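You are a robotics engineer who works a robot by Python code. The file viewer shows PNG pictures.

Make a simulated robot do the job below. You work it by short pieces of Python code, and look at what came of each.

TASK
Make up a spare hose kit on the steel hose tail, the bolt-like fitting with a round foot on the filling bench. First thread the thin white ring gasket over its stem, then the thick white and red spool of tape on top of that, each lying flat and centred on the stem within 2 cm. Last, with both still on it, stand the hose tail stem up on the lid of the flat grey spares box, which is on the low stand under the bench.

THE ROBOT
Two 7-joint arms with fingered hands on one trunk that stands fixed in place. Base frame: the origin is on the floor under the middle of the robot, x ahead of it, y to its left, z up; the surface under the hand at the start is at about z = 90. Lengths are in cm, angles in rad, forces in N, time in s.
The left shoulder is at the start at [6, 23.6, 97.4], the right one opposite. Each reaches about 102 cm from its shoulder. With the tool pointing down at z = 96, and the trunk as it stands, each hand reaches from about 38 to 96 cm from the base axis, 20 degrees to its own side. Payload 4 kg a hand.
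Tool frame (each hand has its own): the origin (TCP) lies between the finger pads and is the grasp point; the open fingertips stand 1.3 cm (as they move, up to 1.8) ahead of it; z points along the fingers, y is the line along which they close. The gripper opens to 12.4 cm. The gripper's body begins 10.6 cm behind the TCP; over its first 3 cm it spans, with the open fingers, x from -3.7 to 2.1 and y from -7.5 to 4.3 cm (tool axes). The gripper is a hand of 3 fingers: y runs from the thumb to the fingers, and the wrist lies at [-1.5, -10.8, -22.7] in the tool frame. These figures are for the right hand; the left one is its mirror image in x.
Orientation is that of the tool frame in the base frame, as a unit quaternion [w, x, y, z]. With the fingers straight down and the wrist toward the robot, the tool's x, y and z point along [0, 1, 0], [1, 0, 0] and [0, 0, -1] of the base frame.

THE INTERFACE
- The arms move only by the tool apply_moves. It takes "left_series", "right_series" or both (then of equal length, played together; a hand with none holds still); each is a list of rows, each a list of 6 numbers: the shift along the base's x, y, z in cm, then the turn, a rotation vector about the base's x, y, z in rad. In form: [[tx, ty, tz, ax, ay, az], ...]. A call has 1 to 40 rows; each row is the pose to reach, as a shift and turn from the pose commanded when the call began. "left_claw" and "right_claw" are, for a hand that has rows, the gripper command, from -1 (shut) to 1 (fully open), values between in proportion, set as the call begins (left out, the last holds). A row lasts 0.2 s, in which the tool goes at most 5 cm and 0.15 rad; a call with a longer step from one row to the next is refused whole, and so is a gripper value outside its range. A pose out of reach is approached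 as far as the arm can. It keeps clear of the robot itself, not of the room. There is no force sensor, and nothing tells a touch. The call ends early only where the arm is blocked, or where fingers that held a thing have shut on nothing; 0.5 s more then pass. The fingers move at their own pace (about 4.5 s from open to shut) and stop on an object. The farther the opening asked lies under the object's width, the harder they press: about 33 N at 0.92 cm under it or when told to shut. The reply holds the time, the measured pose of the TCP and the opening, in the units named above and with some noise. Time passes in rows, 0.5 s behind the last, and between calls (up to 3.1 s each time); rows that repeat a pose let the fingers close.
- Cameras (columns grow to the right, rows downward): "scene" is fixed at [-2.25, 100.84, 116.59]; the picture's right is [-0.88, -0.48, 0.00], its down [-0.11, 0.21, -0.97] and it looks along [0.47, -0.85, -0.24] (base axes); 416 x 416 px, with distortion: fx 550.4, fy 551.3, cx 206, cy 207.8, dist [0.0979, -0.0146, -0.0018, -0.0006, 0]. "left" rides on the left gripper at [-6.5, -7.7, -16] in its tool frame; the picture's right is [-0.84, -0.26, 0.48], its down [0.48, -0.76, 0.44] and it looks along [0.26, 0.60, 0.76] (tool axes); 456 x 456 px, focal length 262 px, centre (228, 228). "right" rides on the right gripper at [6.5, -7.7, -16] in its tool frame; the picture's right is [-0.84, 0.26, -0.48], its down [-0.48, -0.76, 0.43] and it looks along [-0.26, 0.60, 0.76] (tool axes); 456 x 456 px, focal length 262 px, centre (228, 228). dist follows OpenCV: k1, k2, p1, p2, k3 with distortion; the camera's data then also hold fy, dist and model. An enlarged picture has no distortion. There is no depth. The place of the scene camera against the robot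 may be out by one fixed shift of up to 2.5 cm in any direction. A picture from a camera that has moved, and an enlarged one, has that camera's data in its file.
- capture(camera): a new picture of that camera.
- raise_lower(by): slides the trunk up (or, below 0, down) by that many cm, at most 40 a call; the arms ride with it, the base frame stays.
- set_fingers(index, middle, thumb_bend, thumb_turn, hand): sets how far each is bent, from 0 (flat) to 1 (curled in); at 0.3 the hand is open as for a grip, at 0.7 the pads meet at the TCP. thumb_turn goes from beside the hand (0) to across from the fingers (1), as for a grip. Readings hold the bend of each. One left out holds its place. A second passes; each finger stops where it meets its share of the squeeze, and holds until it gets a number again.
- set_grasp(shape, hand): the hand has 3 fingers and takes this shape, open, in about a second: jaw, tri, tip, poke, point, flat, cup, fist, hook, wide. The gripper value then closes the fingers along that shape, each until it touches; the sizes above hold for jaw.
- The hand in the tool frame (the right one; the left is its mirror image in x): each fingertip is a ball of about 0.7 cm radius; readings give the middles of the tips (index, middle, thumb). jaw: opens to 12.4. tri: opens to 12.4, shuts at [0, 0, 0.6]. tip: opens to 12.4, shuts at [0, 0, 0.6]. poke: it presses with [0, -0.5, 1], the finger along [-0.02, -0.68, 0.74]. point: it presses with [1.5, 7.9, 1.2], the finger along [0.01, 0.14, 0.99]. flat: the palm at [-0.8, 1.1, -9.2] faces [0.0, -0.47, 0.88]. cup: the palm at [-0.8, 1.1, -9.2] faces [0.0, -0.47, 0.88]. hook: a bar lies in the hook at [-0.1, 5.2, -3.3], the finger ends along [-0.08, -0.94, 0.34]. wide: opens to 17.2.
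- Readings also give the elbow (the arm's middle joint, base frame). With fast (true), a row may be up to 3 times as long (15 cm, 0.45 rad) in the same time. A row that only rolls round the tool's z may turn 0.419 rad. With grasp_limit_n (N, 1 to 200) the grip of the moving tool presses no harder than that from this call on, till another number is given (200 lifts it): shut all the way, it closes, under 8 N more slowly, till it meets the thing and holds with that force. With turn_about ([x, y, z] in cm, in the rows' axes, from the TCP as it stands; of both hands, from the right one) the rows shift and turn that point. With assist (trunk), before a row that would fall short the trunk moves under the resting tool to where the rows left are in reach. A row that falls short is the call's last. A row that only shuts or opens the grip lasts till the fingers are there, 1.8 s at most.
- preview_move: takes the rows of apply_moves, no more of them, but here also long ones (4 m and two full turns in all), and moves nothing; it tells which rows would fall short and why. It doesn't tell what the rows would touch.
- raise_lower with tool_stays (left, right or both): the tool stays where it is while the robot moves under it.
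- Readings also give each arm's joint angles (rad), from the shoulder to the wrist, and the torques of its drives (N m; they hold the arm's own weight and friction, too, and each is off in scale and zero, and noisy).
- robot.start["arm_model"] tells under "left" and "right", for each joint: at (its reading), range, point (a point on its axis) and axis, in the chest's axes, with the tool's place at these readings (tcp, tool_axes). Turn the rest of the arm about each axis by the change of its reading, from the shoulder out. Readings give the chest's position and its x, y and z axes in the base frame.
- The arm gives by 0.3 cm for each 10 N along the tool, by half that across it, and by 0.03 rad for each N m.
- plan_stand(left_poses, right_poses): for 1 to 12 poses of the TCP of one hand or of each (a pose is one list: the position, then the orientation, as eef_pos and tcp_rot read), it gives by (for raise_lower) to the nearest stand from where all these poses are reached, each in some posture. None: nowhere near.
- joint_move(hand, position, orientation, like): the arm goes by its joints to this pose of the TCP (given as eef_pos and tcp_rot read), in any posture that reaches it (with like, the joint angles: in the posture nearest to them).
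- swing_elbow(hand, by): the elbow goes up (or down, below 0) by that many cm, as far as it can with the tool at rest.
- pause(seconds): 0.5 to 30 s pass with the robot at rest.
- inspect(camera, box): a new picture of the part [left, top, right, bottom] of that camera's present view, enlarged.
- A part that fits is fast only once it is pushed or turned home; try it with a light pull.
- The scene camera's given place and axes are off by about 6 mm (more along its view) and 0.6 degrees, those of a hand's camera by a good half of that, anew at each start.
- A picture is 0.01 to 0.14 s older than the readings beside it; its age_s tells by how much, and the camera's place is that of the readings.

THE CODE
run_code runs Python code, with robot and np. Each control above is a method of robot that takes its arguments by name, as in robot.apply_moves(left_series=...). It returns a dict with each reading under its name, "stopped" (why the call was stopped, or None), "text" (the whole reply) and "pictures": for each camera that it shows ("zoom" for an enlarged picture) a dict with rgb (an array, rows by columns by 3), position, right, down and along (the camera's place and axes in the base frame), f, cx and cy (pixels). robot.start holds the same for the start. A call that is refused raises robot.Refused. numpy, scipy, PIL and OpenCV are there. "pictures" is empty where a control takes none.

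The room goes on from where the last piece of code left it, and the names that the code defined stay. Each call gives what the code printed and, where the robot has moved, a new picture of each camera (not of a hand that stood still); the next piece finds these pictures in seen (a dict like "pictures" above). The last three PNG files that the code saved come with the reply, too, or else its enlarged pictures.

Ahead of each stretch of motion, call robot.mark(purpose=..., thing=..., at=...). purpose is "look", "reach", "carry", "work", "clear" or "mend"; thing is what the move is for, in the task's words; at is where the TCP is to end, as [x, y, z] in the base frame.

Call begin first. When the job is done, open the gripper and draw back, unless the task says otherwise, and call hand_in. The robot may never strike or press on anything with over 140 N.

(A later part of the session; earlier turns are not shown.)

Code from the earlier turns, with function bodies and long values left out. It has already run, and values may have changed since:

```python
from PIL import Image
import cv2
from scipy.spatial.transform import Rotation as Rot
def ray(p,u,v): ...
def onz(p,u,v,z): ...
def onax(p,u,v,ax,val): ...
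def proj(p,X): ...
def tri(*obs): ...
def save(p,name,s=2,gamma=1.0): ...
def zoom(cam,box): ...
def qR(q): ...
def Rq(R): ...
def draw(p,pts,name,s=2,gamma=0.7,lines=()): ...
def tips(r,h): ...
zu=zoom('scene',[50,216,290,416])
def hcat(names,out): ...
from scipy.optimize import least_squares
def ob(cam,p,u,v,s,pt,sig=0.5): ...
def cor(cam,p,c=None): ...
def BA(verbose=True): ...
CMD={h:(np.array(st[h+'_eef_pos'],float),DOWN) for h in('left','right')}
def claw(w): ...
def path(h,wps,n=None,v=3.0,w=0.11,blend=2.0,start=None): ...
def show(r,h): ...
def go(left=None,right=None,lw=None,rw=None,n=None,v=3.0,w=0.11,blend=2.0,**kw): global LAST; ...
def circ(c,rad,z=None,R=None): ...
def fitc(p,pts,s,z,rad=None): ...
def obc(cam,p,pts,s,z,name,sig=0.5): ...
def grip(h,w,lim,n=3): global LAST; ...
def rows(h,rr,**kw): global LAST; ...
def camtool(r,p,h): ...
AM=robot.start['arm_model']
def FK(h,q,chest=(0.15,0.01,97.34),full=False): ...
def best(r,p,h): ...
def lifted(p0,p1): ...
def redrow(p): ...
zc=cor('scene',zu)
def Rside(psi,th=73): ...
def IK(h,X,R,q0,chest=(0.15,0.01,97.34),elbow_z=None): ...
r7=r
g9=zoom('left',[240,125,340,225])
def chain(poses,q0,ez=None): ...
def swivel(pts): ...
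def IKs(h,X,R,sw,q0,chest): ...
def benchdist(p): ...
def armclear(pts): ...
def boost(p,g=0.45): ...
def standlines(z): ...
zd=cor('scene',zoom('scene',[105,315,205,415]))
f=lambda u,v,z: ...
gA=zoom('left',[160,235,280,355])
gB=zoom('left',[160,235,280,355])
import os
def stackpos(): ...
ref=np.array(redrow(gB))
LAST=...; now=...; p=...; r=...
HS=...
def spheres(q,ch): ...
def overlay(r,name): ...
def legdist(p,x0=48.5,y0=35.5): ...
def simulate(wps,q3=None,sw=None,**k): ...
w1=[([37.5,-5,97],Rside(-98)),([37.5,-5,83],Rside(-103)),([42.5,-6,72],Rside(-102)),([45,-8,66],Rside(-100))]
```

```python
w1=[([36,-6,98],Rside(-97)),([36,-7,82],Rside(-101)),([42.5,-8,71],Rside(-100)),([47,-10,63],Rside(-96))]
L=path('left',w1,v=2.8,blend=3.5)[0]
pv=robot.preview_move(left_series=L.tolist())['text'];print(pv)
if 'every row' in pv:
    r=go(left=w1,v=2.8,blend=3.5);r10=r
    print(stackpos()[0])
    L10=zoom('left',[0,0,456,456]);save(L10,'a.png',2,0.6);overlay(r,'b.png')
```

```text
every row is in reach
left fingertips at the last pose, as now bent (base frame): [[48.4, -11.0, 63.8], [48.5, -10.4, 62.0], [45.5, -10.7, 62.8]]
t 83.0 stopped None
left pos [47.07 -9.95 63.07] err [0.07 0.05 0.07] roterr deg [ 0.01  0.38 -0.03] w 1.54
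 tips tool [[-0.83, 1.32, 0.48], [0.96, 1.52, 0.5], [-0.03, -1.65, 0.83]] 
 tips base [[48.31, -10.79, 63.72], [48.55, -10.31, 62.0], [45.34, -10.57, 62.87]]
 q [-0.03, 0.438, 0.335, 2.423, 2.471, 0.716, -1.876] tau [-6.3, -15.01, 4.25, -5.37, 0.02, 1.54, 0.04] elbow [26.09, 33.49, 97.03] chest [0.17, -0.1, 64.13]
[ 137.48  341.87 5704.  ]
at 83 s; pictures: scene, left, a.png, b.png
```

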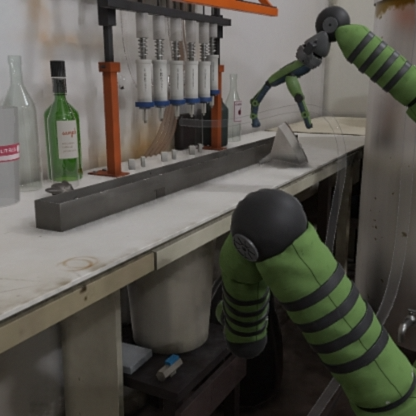

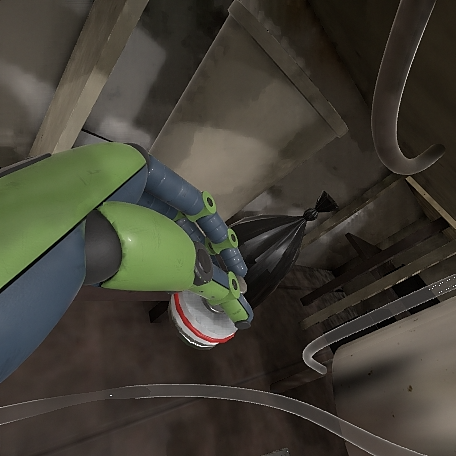

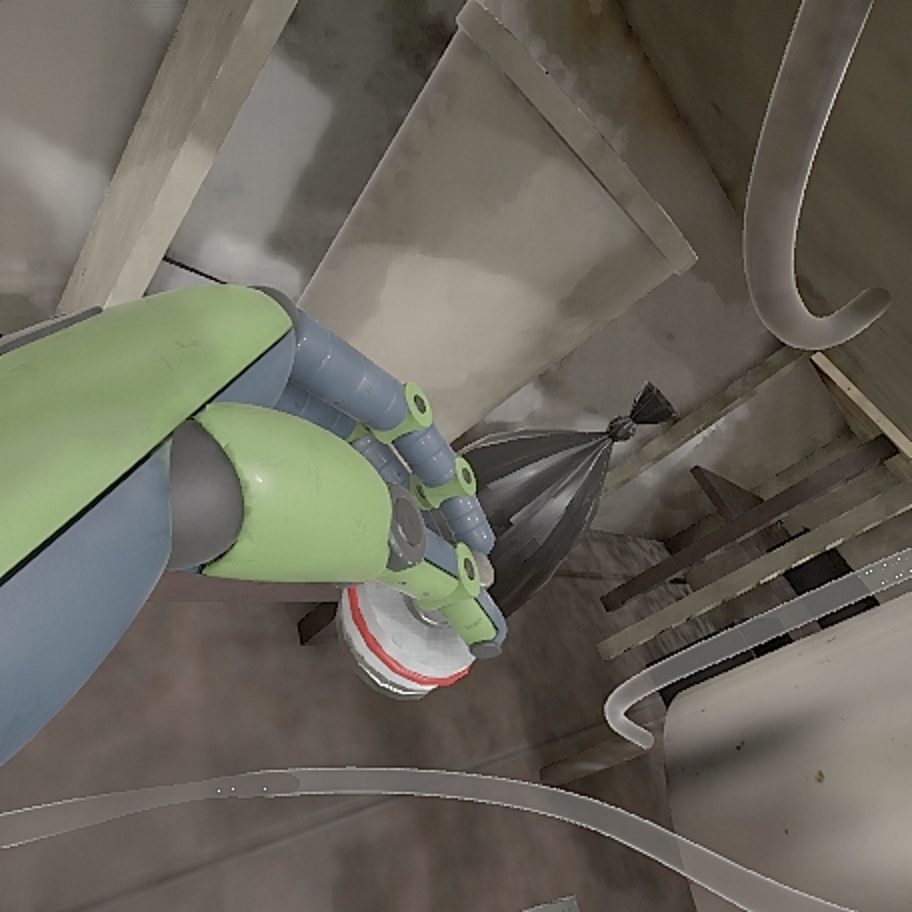

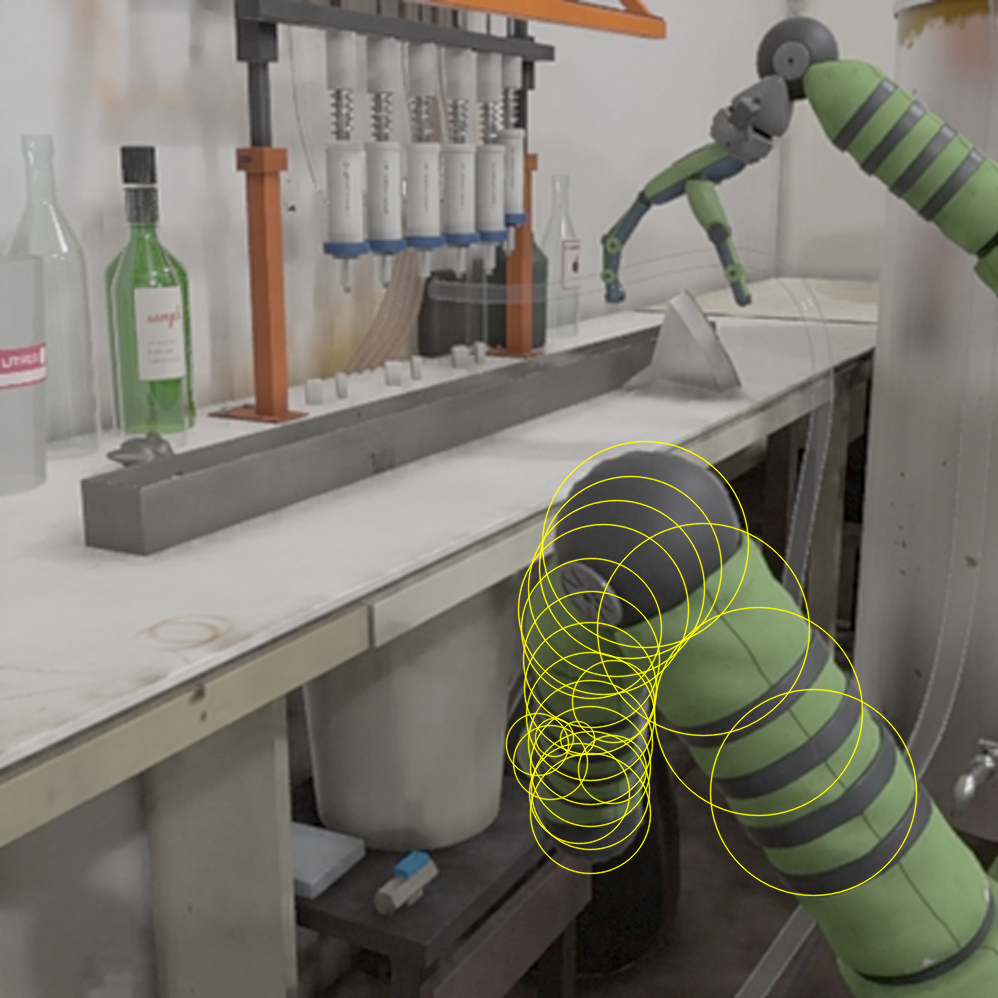

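```python
X,R,q10=best(r,L10,'left');q10=cor('left',q10);print(q10['position'])
print('leg foot',[onz(q10,u/2,v/2,0) for u,v in [(299,622),(303,645)]])
print('back edge',[onz(q10,u/2,v/2,35) for u,v in [(165,258),(225,283)]],[onax(q10,u/2,v/2,0,104.5) for u,v in [(165,258),(225,283)]])
print('rear leg',[onax(q10,u/2,v/2,0,104) for u,v in [(165,258),(297,0),(56,314),(175,0)]])
for u,v in [(835,0),(775,220),(805,335),(880,298)]:
    o,d=ray(q10,u/2,v/2);print('hose',d,onax(q10,u/2,v/2,0,69),onax(q10,u/2,v/2,0,55))
print('bag knot',tri((q10,622/2,430/2),(zc,801/2.4,300/2.4)))
print('bucket rim',[onax(q10,u/2,v/2,1,yy) for (u,v),yy in [((470,0),-24),((697,260),-45)]])
def boxl(x0,x1,y0,y1,z): return [[x0,y0,z],[x1,y0,z],[x1,y1,z],[x0,y1,z],[x0,y0,z]]
draw(q10,[],'a.png',gamma=0.6,lines=[boxl(68.5,104.6,-10.1,-51.4,35),boxl(85,101,-11.6,-23.2,37.2),circ([86.35,-35.25,35],12.5)])
save(zoom('left',[50,90,170,210]),'b.png',2,0.6)
```

```text
[40.81  3.76 74.1 ]
leg foot [array([ 73.18, -45.83,   0.  ]), array([ 69.27, -45.8 ,   0.  ])]
back edge [array([104.68, -13.18,  35.  ]), array([104.85, -20.57,  35.  ])] [array([104.5 , -13.13,  35.11]), array([104.5 , -20.43,  35.21])]
rear leg [array([104.  , -13.  ,  35.42]), array([104.  , -12.79,  66.42]), array([104.  ,  -5.58,  22.01]), array([104.  ,  -4.7 ,  59.84])]
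hose [ 0.64 -0.69  0.34] [ 69.   -26.35  89.16] [ 55.   -11.39  81.68]
hose [ 0.54 -0.83  0.16] [ 69.   -39.45  82.26] [ 55.   -17.99  78.21]
hose [ 0.4  -0.91  0.09] [ 69.   -61.14  80.19] [ 55.   -28.9   77.17]
hose [ 0.37 -0.91  0.18] [ 69.   -64.77  87.83] [ 55.   -30.73  81.01]
bag knot (array([ 81.13, -76.68,  53.74]), [0.1385179224663034, 0.1385179224663166])
bucket rim [array([ 99.66, -24.  ,  76.99]), array([ 74.92, -45.  ,  76.82])]
at 85 s; pictures: a.png, b.png
```

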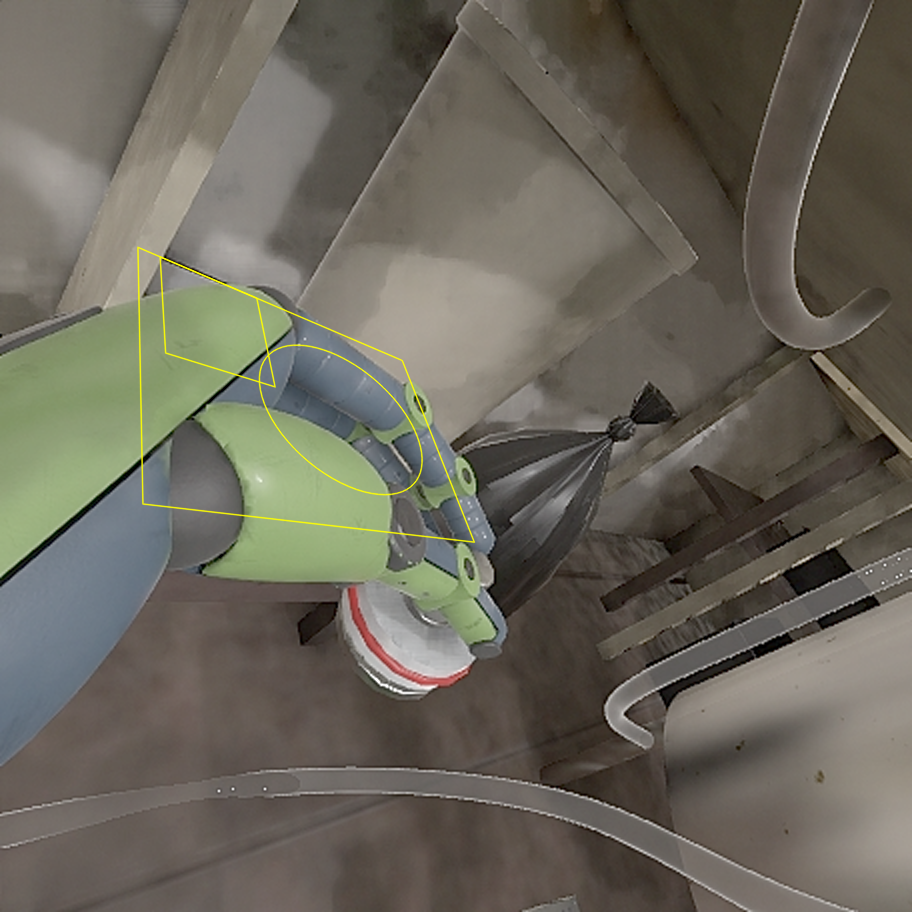

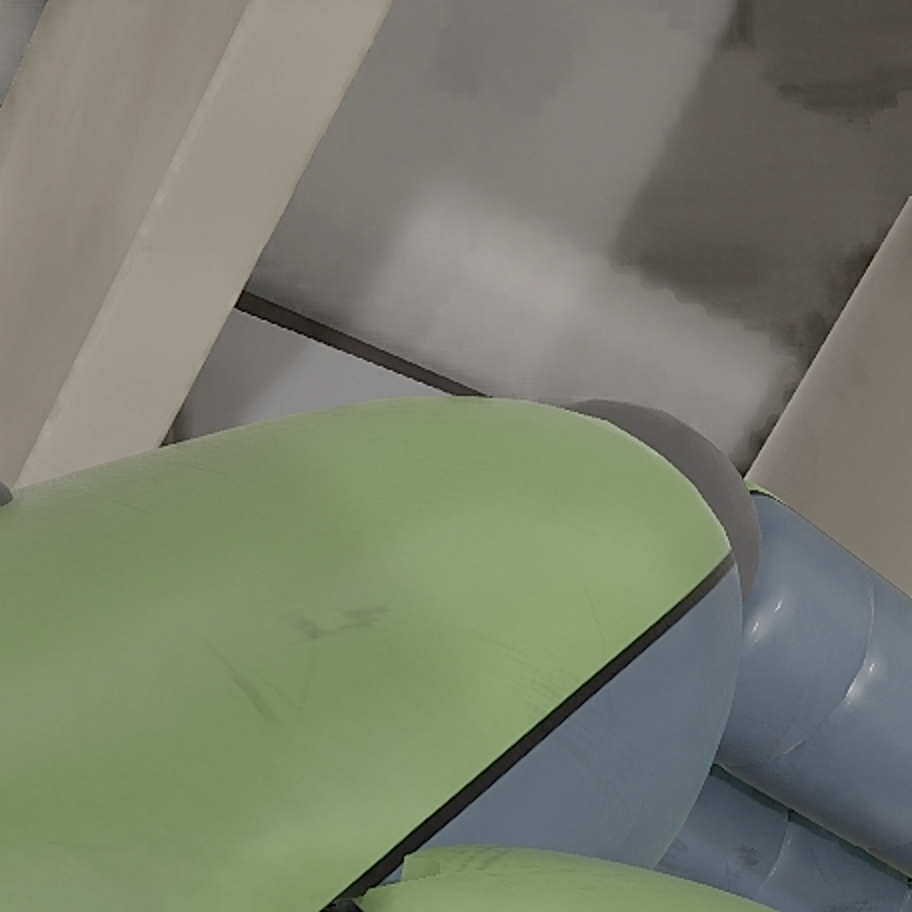

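```python
def xy_tri(o1,o2):
    (a,d),(b,e)=ray(*o1),ray(*o2);t=np.linalg.solve(np.c_[d[:2],-e[:2]],(b-a)[:2]);return a[:2]+t[0]*d[:2]
print('pier front right',xy_tri((q10,165/2,258/2),(zd,176/2.4,500/2.4)),'front left',xy_tri((q10,103/2,305/2),(zd,127/2.4,500/2.4)))
qc=np.array(r['left_joint angles']);ch=np.array(r['chest position'])
UP=Rside(-90).inv().apply([0,0,1])
def info(q):
    X,R,pts=FK('left',q,ch,True);u=R.apply(UP);z=R.apply([0,0,1]);C,rad=spheres(q,ch)
    return X,u,np.degrees(np.arctan2(z[1],z[0])),pts,(benchdist(C)-rad).min()
def report(qa,qb,n=9):
    for t in np.linspace(0,1,n):
        q=qa+(qb-qa)*t;X,u,psi,pts,b=info(q)
        print(X.round(1),'tilt',round(np.degrees(np.arccos(min(1,u[2]))),1),'psi',round(psi),'sw',round(swivel(pts)),'elb',pts[3].round(0),'wr',pts[5].round(0),'b',round(b,1),q)
for sw in (20,40,60,80):
    q,e=IKs('left',np.array([88.7,-17.8,41.4]),Rside(-30),sw,np.array([0,1.3,.5,1,.4,-1,.5]),ch);print(sw,q,e,info(q)[3][3])
lo,hi=np.array(AM['left']['range']).T
sols=[]
for Xg,psig in [((55,-5,55),-60),((60,0,50),-50),((48,-8,58),-80)]:
  for q5 in (0.5,1.5):
    def f(qb):
        e=[]
        for t in np.linspace(0.1,1,10):
            X,u,psi,pts,b=info(qc+(qb-qc)*t);e+=list(u[:2]*(10 if t<0.99 else 100))+[max(0,4-b),0.3*max(0,40-X[0])]
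        return np.r_[e,0.05*(X-Xg),0.02*(psi-psig),10*max(0,qb[5]+0.3),0.2*(qb-qc)]
    s=least_squares(f,[0.6,1.1,1.1,2.3,q5,-0.4,-q5],bounds=(lo+.08,hi-.08));print(Xg,psig,s.cost);sols.append(s.x)
  report(qc,s.x)
```

```text
pier front right [84.73 -7.89] front left [84.37 -5.35]
20 [-0.48  1.56  0.03  0.92  0.9  -0.94  0.5 ] 2.1316282072803006e-14 [41.33  5.04 67.3 ]
40 [-0.33  1.58  0.35  0.92  0.67 -1.05  0.36] 2.842170943040401e-14 [43.14  8.7  65.03]
60 [-0.2   1.66  0.65  0.92  0.43 -1.13  0.21] 4.263256414560601e-14 [44.11 11.67 61.56]
80 [-0.1   1.76  0.96  0.92  0.18 -1.18  0.05] 3.552713678800501e-14 [44.13 13.59 57.3 ]
(55, -5, 55) -60 3.393196908066272
(55, -5, 55) -60 3.3845802709629447
[ 46.9 -10.1  63.2] tilt 0.3 psi -96 sw 27 elb [26. 34. 97.] wr [39. 13. 68.] b 8.4 [-0.03  0.44  0.34  2.42  2.47  0.72 -1.88]
[ 48.7 -10.3  61.7] tilt 2.8 psi -99 sw 32 elb [29. 36. 95.] wr [41. 13. 68.] b 6.2 [ 0.12  0.52  0.48  2.35  2.41  0.6  -1.89]
[51.  -9.9 60.9] tilt 4.2 psi -100 sw 38 elb [31. 38. 92.] wr [44. 13. 68.] b 4.5 [ 0.26  0.59  0.62  2.27  2.35  0.48 -1.91]
[53.8 -8.6 60.9] tilt 4.6 psi -101 sw 45 elb [32. 41. 89.] wr [47. 15. 68.] b 3.6 [ 0.41  0.67  0.76  2.19  2.3   0.36 -1.92]
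[57.3 -6.2 61.6] tilt 4.1 psi -99 sw 52 elb [32. 45. 86.] wr [50. 17. 68.] b 3.6 [ 0.56  0.75  0.9   2.12  2.24  0.24 -1.94]
[61.2 -2.3 62.8] tilt 3.2 psi -96 sw 60 elb [32. 48. 82.] wr [53. 21. 69.] b 4.7 [ 0.7   0.83  1.04  2.04  2.18  0.12 -1.96]
[65.3  3.3 64.2] tilt 2.0 psi -91 sw 67 elb [30. 52. 79.] wr [55. 25. 70.] b 6.3 [ 0.85  0.91  1.18  1.96  2.12  0.   -1.97]
[69.1 11.  65.8] tilt 0.8 psi -85 sw 75 elb [28. 55. 75.] wr [56. 32. 71.] b 5.2 [ 1.    0.98  1.33  1.89  2.06 -0.12 -1.99]
[71.9 20.7 67.2] tilt 0.1 psi -77 sw 83 elb [24. 58. 72.] wr [57. 40. 72.] b 4.0 [ 1.14  1.06  1.47  1.81  2.01 -0.24 -2.01]
(60, 0, 50) -50 3.064009717659298
(60, 0, 50) -50 3.1521928263593484
[ 46.9 -10.1  63.2] tilt 0.3 psi -96 sw 27 elb [26. 34. 97.] wr [39. 13. 68.] b 8.4 [-0.03  0.44  0.34  2.42  2.47  0.72 -1.88]
[ 49.  -10.2  61.7] tilt 2.7 psi -99 sw 32 elb [29. 36. 95.] wr [42. 13. 68.] b 6.2 [ 0.12  0.52  0.48  2.34  2.42  0.6  -1.89]
[51.5 -9.6 61. ] tilt 4.0 psi -100 sw 38 elb [31. 38. 92.] wr [44. 14. 68.] b 4.5 [ 0.27  0.59  0.62  2.26  2.36  0.48 -1.91]
[54.5 -8.1 61. ] tilt 4.4 psi -100 sw 45 elb [32. 42. 89.] wr [47. 15. 68.] b 3.6 [ 0.42  0.67  0.76  2.19  2.3   0.36 -1.93]
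[58.2 -5.4 61.7] tilt 3.9 psi -98 sw 52 elb [32. 45. 85.] wr [50. 18. 68.] b 3.7 [ 0.57  0.75  0.91  2.11  2.25  0.24 -1.95]
[62.2 -1.1 62.8] tilt 3.0 psi -94 sw 60 elb [31. 49. 82.] wr [53. 21. 69.] b 4.8 [ 0.72  0.83  1.05  2.03  2.19  0.12 -1.97]
[66.3  4.9 64.3] tilt 1.8 psi -89 sw 68 elb [30. 52. 79.] wr [55. 27. 70.] b 6.4 [ 0.87  0.9   1.19  1.95  2.14 -0.   -1.99]
[70.  13.1 65.8] tilt 0.7 psi -83 sw 76 elb [27. 56. 75.] wr [57. 34. 71.] b 5.2 [ 1.02  0.98  1.33  1.87  2.08 -0.12 -2.01]
[72.6 23.3 67.1] tilt 0.1 psi -75 sw 83 elb [23. 59. 72.] wr [56. 42. 72.] b 4.0 [ 1.17  1.06  1.48  1.79  2.02 -0.24 -2.03]
(48, -8, 58) -80 3.7532281857599106
(48, -8, 58) -80 3.7532281930941873
[ 46.9 -10.1  63.2] tilt 0.3 psi -96 sw 27 elb [26. 34. 97.] wr [39. 13. 68.] b 8.4 [-0.03  0.44  0.34  2.42  2.47  0.72 -1.88]
[ 48.4 -10.5  61.6] tilt 2.9 psi -99 sw 32 elb [29. 35. 95.] wr [41. 13. 68.] b 6.3 [ 0.11  0.52  0.47  2.35  2.42  0.6  -1.89]
[ 50.2 -10.4  60.7] tilt 4.5 psi -101 sw 38 elb [31. 38. 92.] wr [44. 13. 67.] b 4.7 [ 0.25  0.59  0.61  2.28  2.36  0.48 -1.91]
[52.6 -9.5 60.7] tilt 5.0 psi -102 sw 45 elb [32. 41. 89.] wr [46. 14. 68.] b 3.7 [ 0.39  0.67  0.75  2.21  2.31  0.36 -1.93]
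[55.6 -7.6 61.3] tilt 4.6 psi -101 sw 52 elb [33. 44. 86.] wr [49. 16. 68.] b 3.5 [ 0.53  0.75  0.89  2.14  2.25  0.24 -1.95]
[59.2 -4.4 62.5] tilt 3.7 psi -99 sw 59 elb [32. 47. 82.] wr [52. 19. 69.] b 4.5 [ 0.67  0.83  1.03  2.06  2.19  0.12 -1.97]
[63.   0.3 64. ] tilt 2.4 psi -95 sw 67 elb [31. 51. 79.] wr [54. 23. 70.] b 6.1 [ 0.81  0.91  1.17  1.99  2.14  0.01 -1.98]
[66.9  6.9 65.6] tilt 1.0 psi -89 sw 75 elb [29. 54. 75.] wr [56. 29. 71.] b 5.3 [ 0.94  0.98  1.31  1.92  2.08 -0.11 -2.  ]
[70.1 15.4 67.2] tilt 0.1 psi -82 sw 83 elb [26. 57. 72.] wr [56. 36. 72.] b 4.0 [ 1.08  1.06  1.45  1.85  2.03 -0.23 -2.02]
at 85 s; pictures: none, as the robot has not moved
```

```python
sols=[]
for tl in (8,12,16):
    def f(qb):
        e=[]
        for t in np.linspace(0.1,1,10):
            X,u,psi,pts,b=info(qc+(qb-qc)*t);ti=np.degrees(np.hypot(*u[:2]))
            e+=[max(0,ti-tl),2*max(0,4-b),0.3*max(0,40-X[0]),max(0,-15-X[1]),max(0,X[0]-68)]
        return np.r_[e,u[:2]*8,0.1*(X-[64,-10,55]),0.02*(psi+50),20*max(0,qb[5]+0.22),0.2*(qb-qc)]
    s=min((least_squares(f,[0.6,1.1,1.1,2.2,q5,-0.3,-q5],bounds=(lo+.08,hi-.08)) for q5 in (1.2,2.2)),key=lambda s:s.cost)
    print(tl,s.cost);sols.append(s.x);report(qc,s.x)
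```

```text
8 1.3047040593524417
[ 46.9 -10.1  63.2] tilt 0.3 psi -96 sw 27 elb [26. 34. 97.] wr [39. 13. 68.] b 8.4 [-0.03  0.44  0.34  2.42  2.47  0.72 -1.88]
[ 45.7 -11.5  59.4] tilt 4.8 psi -104 sw 33 elb [30. 35. 94.] wr [40. 12. 66.] b 6.3 [ 0.09  0.56  0.46  2.37  2.36  0.6  -1.88]
[ 44.8 -12.3  56.8] tilt 7.5 psi -110 sw 39 elb [33. 37. 90.] wr [42. 12. 64.] b 4.4 [ 0.22  0.67  0.58  2.32  2.24  0.48 -1.88]
[ 44.6 -12.6  55.2] tilt 8.3 psi -115 sw 47 elb [36. 40. 86.] wr [44. 11. 63.] b 3.7 [ 0.34  0.79  0.71  2.27  2.12  0.37 -1.88]
[ 45.4 -12.3  54.6] tilt 7.4 psi -117 sw 56 elb [37. 42. 81.] wr [45. 12. 62.] b 5.2 [ 0.46  0.91  0.83  2.22  2.01  0.25 -1.88]
[ 47.5 -11.4  54.5] tilt 5.3 psi -116 sw 65 elb [37. 46. 76.] wr [47. 13. 61.] b 7.9 [ 0.58  1.03  0.96  2.17  1.89  0.13 -1.88]
[50.7 -9.3 54.8] tilt 2.5 psi -113 sw 74 elb [36. 49. 71.] wr [49. 15. 61.] b 12.4 [ 0.71  1.14  1.08  2.12  1.78  0.02 -1.88]
[55.  -5.9 55.2] tilt 0.5 psi -108 sw 84 elb [35. 51. 65.] wr [52. 18. 60.] b 15.9 [ 0.83  1.26  1.21  2.07  1.66 -0.1  -1.88]
[60.  -0.7 55.5] tilt 3.1 psi -100 sw 93 elb [32. 54. 60.] wr [53. 23. 60.] b 16.0 [ 0.95  1.38  1.33  2.02  1.55 -0.21 -1.88]
12 0.9139963250981038
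[ 46.9 -10.1  63.2] tilt 0.3 psi -96 sw 27 elb [26. 34. 97.] wr [39. 13. 68.] b 8.4 [-0.03  0.44  0.34  2.42  2.47  0.72 -1.88]
[ 44.1 -11.9  59.4] tilt 6.4 psi -107 sw 33 elb [30. 35. 94.] wr [40. 12. 66.] b 6.4 [ 0.09  0.56  0.46  2.38  2.28  0.59 -1.79]
[ 41.9 -12.7  56.6] tilt 10.4 psi -116 sw 39 elb [33. 37. 90.] wr [41. 11. 64.] b 4.5 [ 0.2   0.68  0.58  2.34  2.08  0.47 -1.71]
[ 40.9 -13.   54.8] tilt 12.1 psi -121 sw 47 elb [36. 39. 86.] wr [43. 11. 62.] b 3.7 [ 0.32  0.8   0.7   2.29  1.88  0.34 -1.62]
[ 41.3 -12.9  53.8] tilt 11.6 psi -124 sw 56 elb [37. 42. 81.] wr [44. 11. 61.] b 4.9 [ 0.44  0.92  0.83  2.25  1.69  0.22 -1.53]
[ 43.5 -12.3  53.4] tilt 9.5 psi -123 sw 65 elb [38. 45. 76.] wr [46. 12. 61.] b 7.5 [ 0.56  1.03  0.95  2.2   1.49  0.09 -1.45]
[ 47.6 -10.9  53.6] tilt 6.2 psi -117 sw 74 elb [37. 48. 71.] wr [48. 13. 60.] b 12.0 [ 0.67  1.15  1.07  2.16  1.3  -0.03 -1.36]
[53.2 -8.1 54.2] tilt 2.5 psi -108 sw 84 elb [36. 50. 65.] wr [50. 16. 60.] b 16.4 [ 0.79  1.27  1.2   2.12  1.1  -0.16 -1.28]
[60.1 -3.2 55.2] tilt 1.2 psi -96 sw 94 elb [33. 52. 60.] wr [52. 20. 60.] b 16.1 [ 0.91  1.39  1.32  2.07  0.9  -0.28 -1.19]
16 0.7709554562540786
[ 46.9 -10.1  63.2] tilt 0.3 psi -96 sw 27 elb [26. 34. 97.] wr [39. 13. 68.] b 8.4 [-0.03  0.44  0.34  2.42  2.47  0.72 -1.88]
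[ 43.3 -11.9  59.1] tilt 7.9 psi -109 sw 32 elb [30. 35. 94.] wr [40. 12. 66.] b 6.4 [ 0.08  0.56  0.45  2.38  2.23  0.58 -1.74]
[ 40.5 -12.6  55.9] tilt 13.2 psi -119 sw 39 elb [33. 37. 90.] wr [41. 11. 64.] b 4.6 [ 0.2   0.67  0.57  2.34  1.98  0.44 -1.6 ]
[ 39.3 -12.6  53.6] tilt 15.9 psi -125 sw 47 elb [36. 39. 86.] wr [43. 11. 62.] b 3.8 [ 0.31  0.79  0.69  2.3   1.74  0.3  -1.46]
[ 39.9 -12.3  52. ] tilt 16.2 psi -127 sw 55 elb [37. 41. 81.] wr [44. 11. 61.] b 4.8 [ 0.42  0.91  0.81  2.26  1.49  0.16 -1.32]
[ 42.7 -11.9  51.1] tilt 14.4 psi -124 sw 64 elb [38. 44. 76.] wr [45. 11. 60.] b 7.2 [ 0.54  1.03  0.93  2.22  1.25  0.02 -1.18]
[ 47.6 -10.8  51.1] tilt 10.9 psi -117 sw 73 elb [38. 47. 71.] wr [47. 13. 60.] b 11.5 [ 0.65  1.15  1.05  2.17  1.   -0.12 -1.04]
[54.3 -8.3 52.2] tilt 6.1 psi -104 sw 83 elb [36. 50. 66.] wr [49. 15. 60.] b 16.8 [ 0.77  1.27  1.17  2.13  0.76 -0.26 -0.9 ]
[62.3 -3.3 54.3] tilt 0.2 psi -88 sw 92 elb [34. 52. 60.] wr [51. 19. 60.] b 16.7 [ 0.88  1.39  1.29  2.09  0.51 -0.4  -0.76]
at 85 s; pictures: none, as the robot has not moved
```

```python
qb=0.7*sols[1]+0.3*sols[2];report(qc,qb,5)
Xb,Rb=FK('left',qb,ch)
robot.mark(purpose='carry',thing='steel hose tail with gasket and spool',at=[88.7,-17.8,41.4])
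r=robot.joint_move(hand='left',position=list(Xb),orientation=Rq(Rb),like=list(qb));LAST=r
CMD['left']=(Xb,Rb);show(r,'left');r11=r
sp,p=stackpos();print(sp);save(p,'c.png',1.5)
L11=zoom('left',[0,0,456,456]);X,R,q11=best(r,L11,'left');q11=cor('left',q11)
draw(q11,[],'a.png',gamma=0.6,lines=[boxl(68.5,104.6,-10.1,-51.4,35),boxl(85,100,-11.6,-23.2,37.2),circ([86.35,-35.25,35],12.5),[[84.7,-7.9,20],[84.7,-7.9,80]]]);overlay(r,'b.png')
```

```text
[ 46.9 -10.1  63.2] tilt 0.3 psi -96 sw 27 elb [26. 34. 97.] wr [39. 13. 68.] b 8.4 [-0.03  0.44  0.34  2.42  2.47  0.72 -1.88]
[ 41.5 -12.7  56.4] tilt 11.2 psi -117 sw 39 elb [33. 37. 90.] wr [41. 11. 64.] b 4.5 [ 0.2   0.68  0.58  2.34  2.05  0.46 -1.67]
[ 40.8 -12.7  53.3] tilt 13.0 psi -125 sw 55 elb [37. 42. 81.] wr [44. 11. 61.] b 4.9 [ 0.43  0.91  0.82  2.25  1.63  0.2  -1.47]
[ 47.4 -10.9  52.7] tilt 7.8 psi -117 sw 74 elb [37. 47. 71.] wr [48. 13. 60.] b 11.9 [ 0.67  1.15  1.07  2.16  1.21 -0.06 -1.27]
[60.7 -3.2 54.7] tilt 0.6 psi -94 sw 93 elb [33. 52. 60.] wr [51. 20. 60.] b 16.4 [ 0.9   1.39  1.31  2.08  0.79 -0.31 -1.06]
Traceback (most recent call last):
  File "code58", line 5, in <module>
    r=robot.joint_move(hand='left',position=list(Xb),orientation=Rq(Rb),like=list(qb));LAST=r
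Refused: it found no way there; nothing moved
at 85 s; pictures: scene
```

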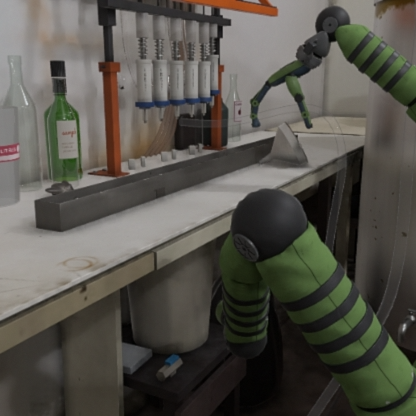

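```python
def tryjm(qb):
    global r,LAST
    Xb,Rb=FK('left',qb,ch)
    try:
        r=robot.joint_move(hand='left',position=[float(x) for x in Xb],orientation=[float(x) for x in Rq(Rb)],like=[float(x) for x in qb])
    except robot.Refused as e:
        print('refused',e);return False
    LAST=r;CMD['left']=(Xb,Rb);show(r,'left');print('planned',qb);return True
def look():
    global q11,L11
    sp,p=stackpos();print(sp);save(p,'c.png',1.5)
    L11=zoom('left',[0,0,456,456]);X,R,q11=best(r,L11,'left');q11=cor('left',q11)
    draw(q11,[],'a.png',gamma=0.6,lines=[boxl(68.5,104.6,-10.1,-51.4,35),boxl(85,100,-11.6,-23.2,37.2),circ([86.35,-35.25,35],12.5),[[84.7,-7.9,20],[84.7,-7.9,70]]]);overlay(r,'b.png')
if tryjm(sols[0]): look()
```

```text
t 91.6 stopped None
left pos [60.01 -0.82 55.5 ] err [-0.04 -0.13  0.02] roterr deg [ 0.02 -0.01  0.03] w 1.49
 tips tool [[-0.83, 1.25, 0.5], [0.96, 1.52, 0.5], [-0.03, -1.65, 0.83]] 
 tips base [[61.07, -1.76, 56.21], [61.52, -1.3, 54.52], [58.25, -1.3, 55.19]]
 q [0.935, 1.332, 1.299, 2.026, 1.553, -0.166, -1.854] tau [-8.15, -20.2, 11.14, 0.27, 0.02, 1.54, 0.07] elbow [31.87, 53.7, 62.03] chest [0.18, -0.07, 64.19]
planned [ 0.95  1.38  1.33  2.02  1.55 -0.21 -1.88]
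[ 136.95  341.49 5695.  ]
at 92 s; pictures: scene, left, c.png, a.png, b.png
```

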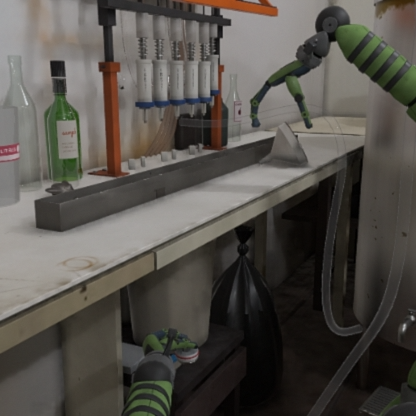

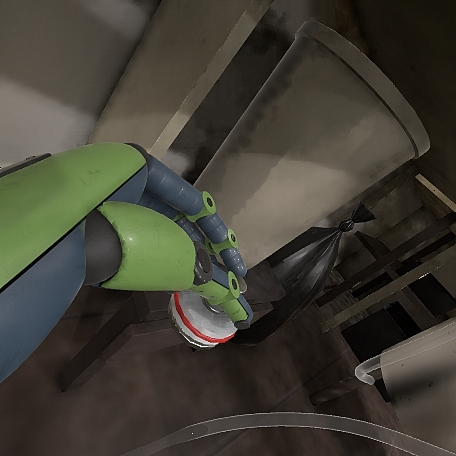

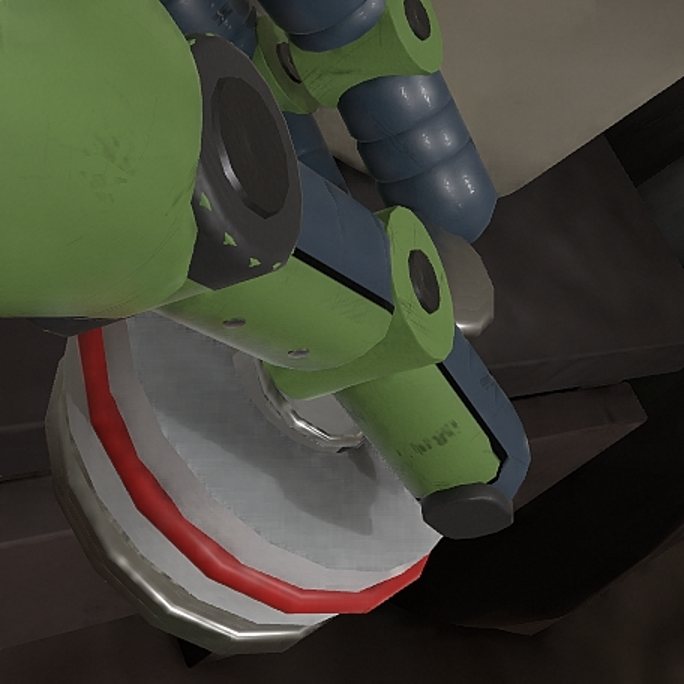

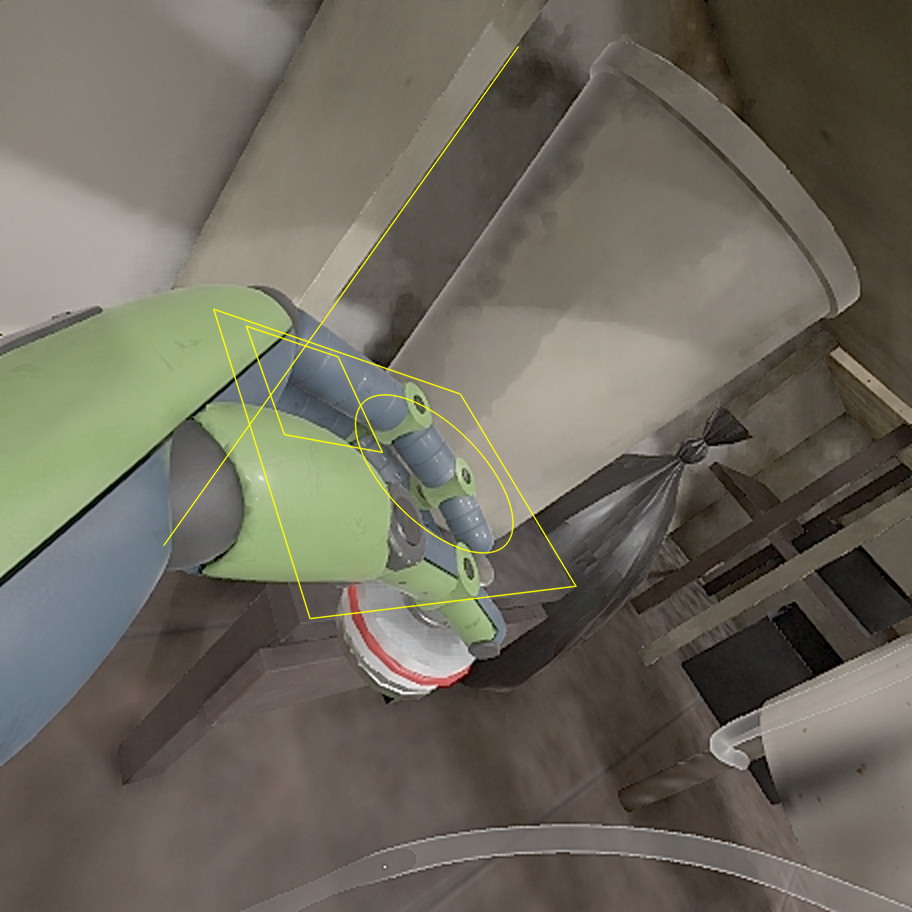

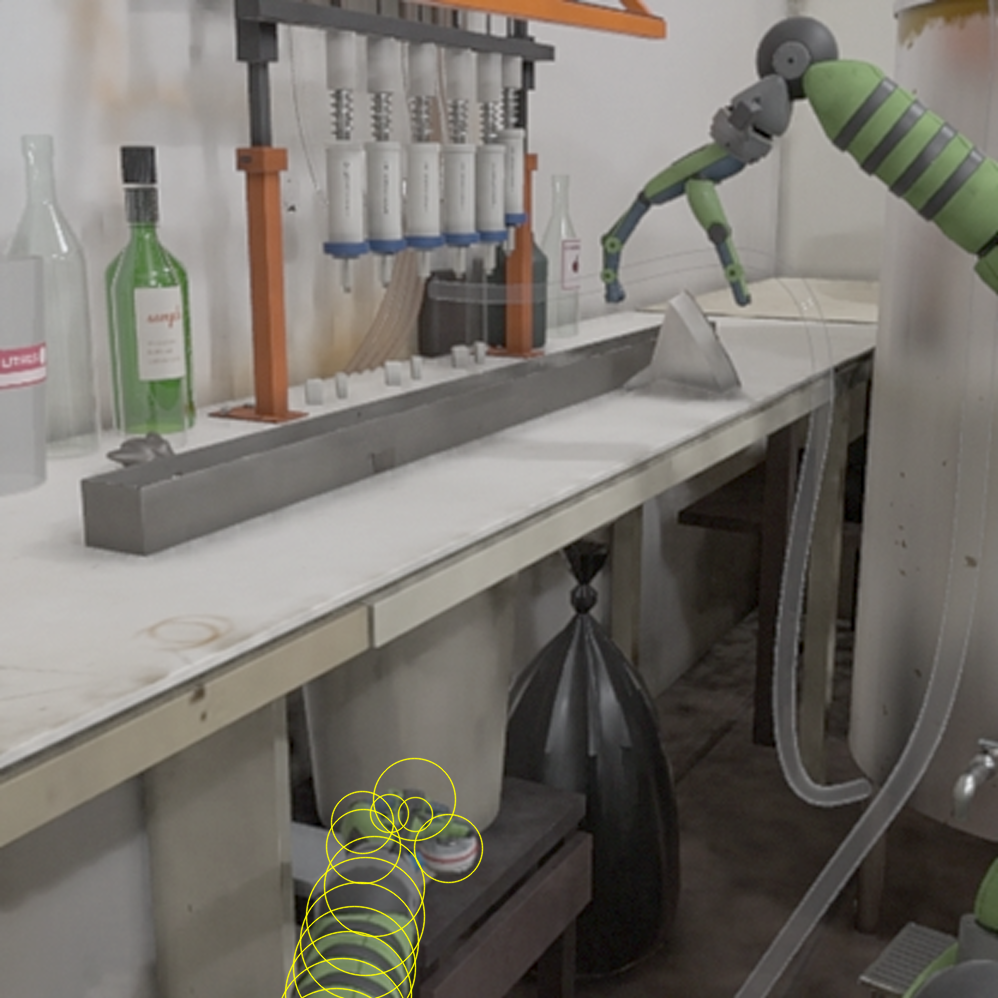

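```python
r11=r
for x in (48,52,56,60,65,69,80):
    print(x,[ (proj(q11,onax(q10,u/2,v/2,0,x))*2).round(0) for u,v in [(835,0),(775,220),(805,335),(880,298)]])
s12=zoom('scene',[160,325,210,375]);save(s12,'a.png',2.4,0.55)
z12=zoom('left',[110,270,300,410]);_,_,q12=best(r,z12,'left');q12=cor('left',q12)
draw(q12,[],'b.png',gamma=0.45,lines=[boxl(68.5,104.6,-10.1,-51.4,35)])
save(zoom('left',[276,0,456,180]),'c.png',1.5,0.4)
```

```text
48 [array([2715.,  410.]), array([1880.,  526.]), array([1518.,  545.]), array([1608.,  500.])]
52 [array([1813.,  212.]), array([1386.,  387.]), array([1209.,  449.]), array([1289.,  406.])]
56 [array([1480.,  138.]), array([1186.,  330.]), array([1077.,  409.]), array([1154.,  366.])]
60 [array([1306.,  100.]), array([1078.,  300.]), array([1004.,  386.]), array([1078.,  344.])]
65 [array([1179.,   72.]), array([997., 277.]), array([949., 369.]), array([1021.,  327.])]
69 [array([1113.,   58.]), array([954., 265.]), array([920., 360.]), array([991., 318.])]
80 [array([1006.,   34.]), array([884., 245.]), array([870., 344.]), array([940., 304.])]
at 95 s; pictures: a.png, b.png, c.png
```

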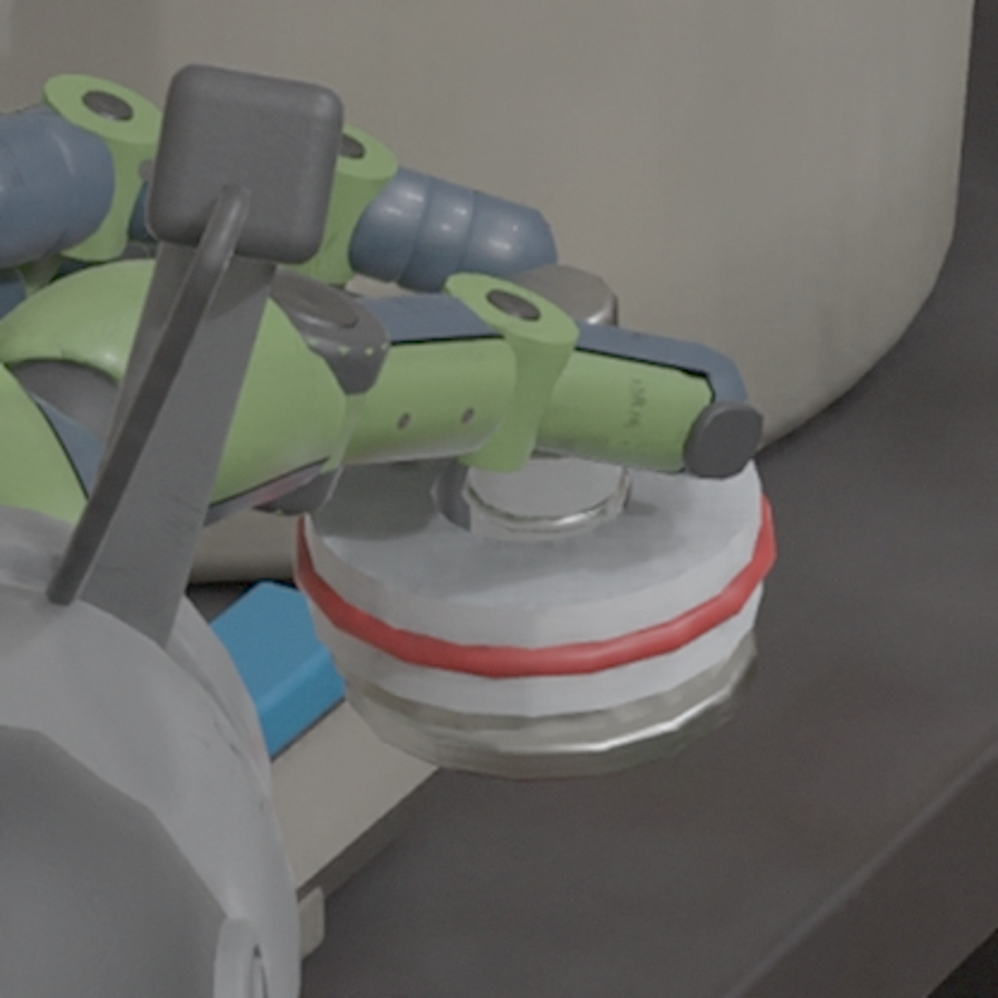

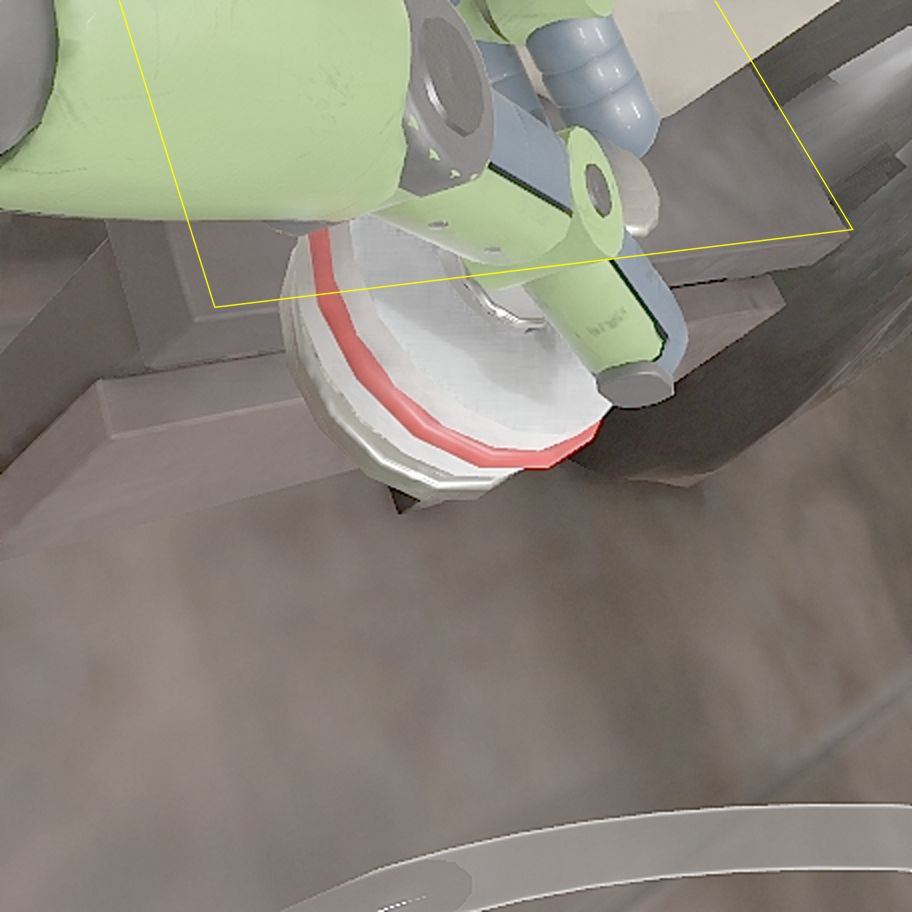

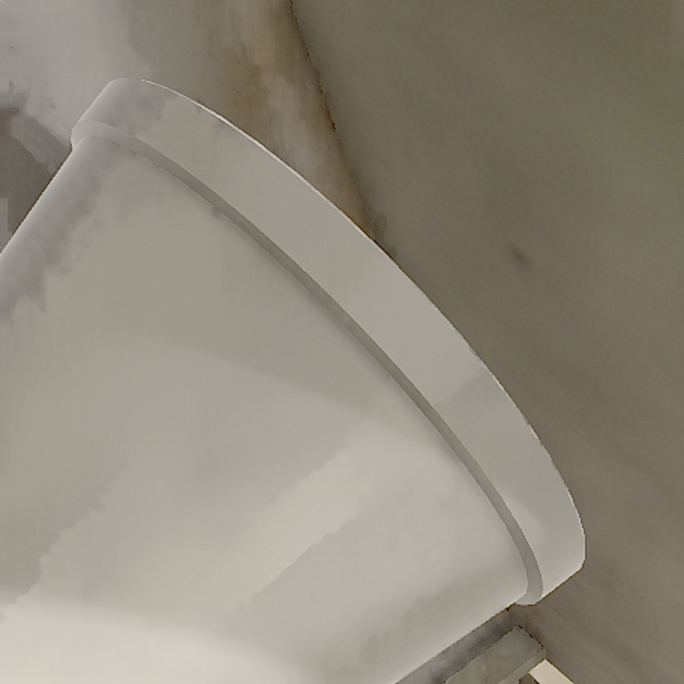

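```python
zd_raw=zoom('scene',[105,315,205,415])
X,R,q12raw=best(r,z12,'left')
ob('left',q12raw,197,321,2,'sFL');ob('scene',zd_raw,725,783,2.4,'sFL')
ob('left',q12raw,846,233,2,'sFR');ob('scene',zu,803,637,2.4,'sFR')
_,_,q9raw=best(r7,g9,'left');ob('left',q9raw,608,220,2,'n1');ob('left',q9raw,786,386,2,'n2')
P,ZB=BA()
zS=(P['sFL'][2]*2+P['sFR'][2])/3;zd=cor('scene',zd_raw)
bl,br=onz(zd,256/2.4,596/2.4,zS),onz(zd,471/2.4,412/2.4,zS)
print('zS',zS,'box',bl,br,onax(zd,256/2.4,534/2.4,1,bl[1]),onax(zd,471/2.4,352/2.4,1,br[1]))
vb=onz(zd,558/2.4,660/2.4,zS);print('valve',vb,onax(zd,623/2.4,472/2.4,0,vb[0]),onax(zd,710/2.4,404/2.4,0,vb[0]))
zc=cor('scene',zu)
print('bucket',fitc(zc,[(349,680),(430,726),(480,733),(540,731),(590,719),(635,692),(655,662)],2.4,zS+0.3))
gS=zoom('left',[160,235,280,355]);X,R,qS=best(r,gS,'left');qS=cor('left',qS);sS=cor('scene',s12)
pl=np.array([(130,322),(130,337),(146,408),(188,476),(248,532),(316,566),(378,573),(425,555),(441,538)])/1.5
ps=np.array([(303,520),(330,555),(385,586),(460,603),(540,605),(625,592),(695,565),(743,527),(762,490)])/2.4
def fs(x):
    n=np.r_[x[3:5],1];n/=np.linalg.norm(n);e=[]
    for p,pts,o in((qS,pl,0),(sS,ps,1)):
        c=x[:3]+(x[5]*p['right']+x[6]*p['down'] if o else 0)
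        for u,v in pts:
            a,d=ray(p,u,v);Y=a+d*((c-a)@n)/(d@n);e.append((np.linalg.norm(Y-c)-2.69)/0.02)
    return np.r_[e,x[5:]/0.12]
s=least_squares(fs,np.r_[X+[0,0,-1.7],0,0,0,0]);print('spool rel TCP',s.x[:3]-X,'tilt deg',np.degrees(s.x[3:5]),s.x[5:],s.cost,'hand up',np.degrees(R.apply(UP)[:2]))
```

```text
scene [-0.64 -1.12  0.34] [-0.1  -0.28 -0.14]
left [0.26 0.04 0.35] [0.06 0.09 0.03]
right [ 0.05  0.28 -0.33] [ 0.22 -0.05 -0.25]
bench 90.12823722034705 0.07275563962934475 cost 12.729929963746738 max 1.4847630202434166 32
b2 [ 94.08 -32.68  92.99] [0.22 0.16 0.17]
foot [55.09 -4.94 90.59] [0.09 0.1  0.08]
gask [ 57.01 -17.96  90.62] [0.09 0.08 0.08]
n1 [ 91.08 -30.13 103.32] [0.18 0.13 0.12]
n2 [ 91.1  -38.24 103.35] [0.2  0.16 0.13]
sFL [67.83 -8.92 35.76] [0.27 0.43 0.49]
sFR [ 68.33 -50.19  35.37] [0.37 1.12 0.59]
spool [56.97  6.96 91.53] [0.09 0.09 0.08]
spot [67.58 34.69 90.11] [0.12 0.11 0.08]
stem [55.05 -5.01 94.99] [0.08 0.11 0.08]
t1 [72.01 31.32 95.2 ] [0.11 0.1  0.11]
t2 [66.08 31.29 95.22] [0.11 0.1  0.11]
t3 [66.09 31.29 90.12] [0.11 0.11 0.08]
zS 35.63231610933735 box [ 84.23 -10.58  35.63] [ 84.84 -22.04  35.63] [ 84.16 -10.58  37.57] [ 84.79 -22.04  37.61]
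valve [ 75.04 -11.93  35.63] [ 75.04 -15.31  39.65] [ 75.04 -19.84  39.56]
bucket (array([ 86.67, -35.15,  35.93]), np.float64(11.741411767389348), np.float64(0.16667646076659892))
spool rel TCP [ 0.25 -0.56 -2.14] tilt deg [1.45 1.07] [-0.13 -0.31] 17.75171600747962 hand up [-3.07  0.36]
at 98 s; pictures: 225_zoom.png, 226_zoom.png
```

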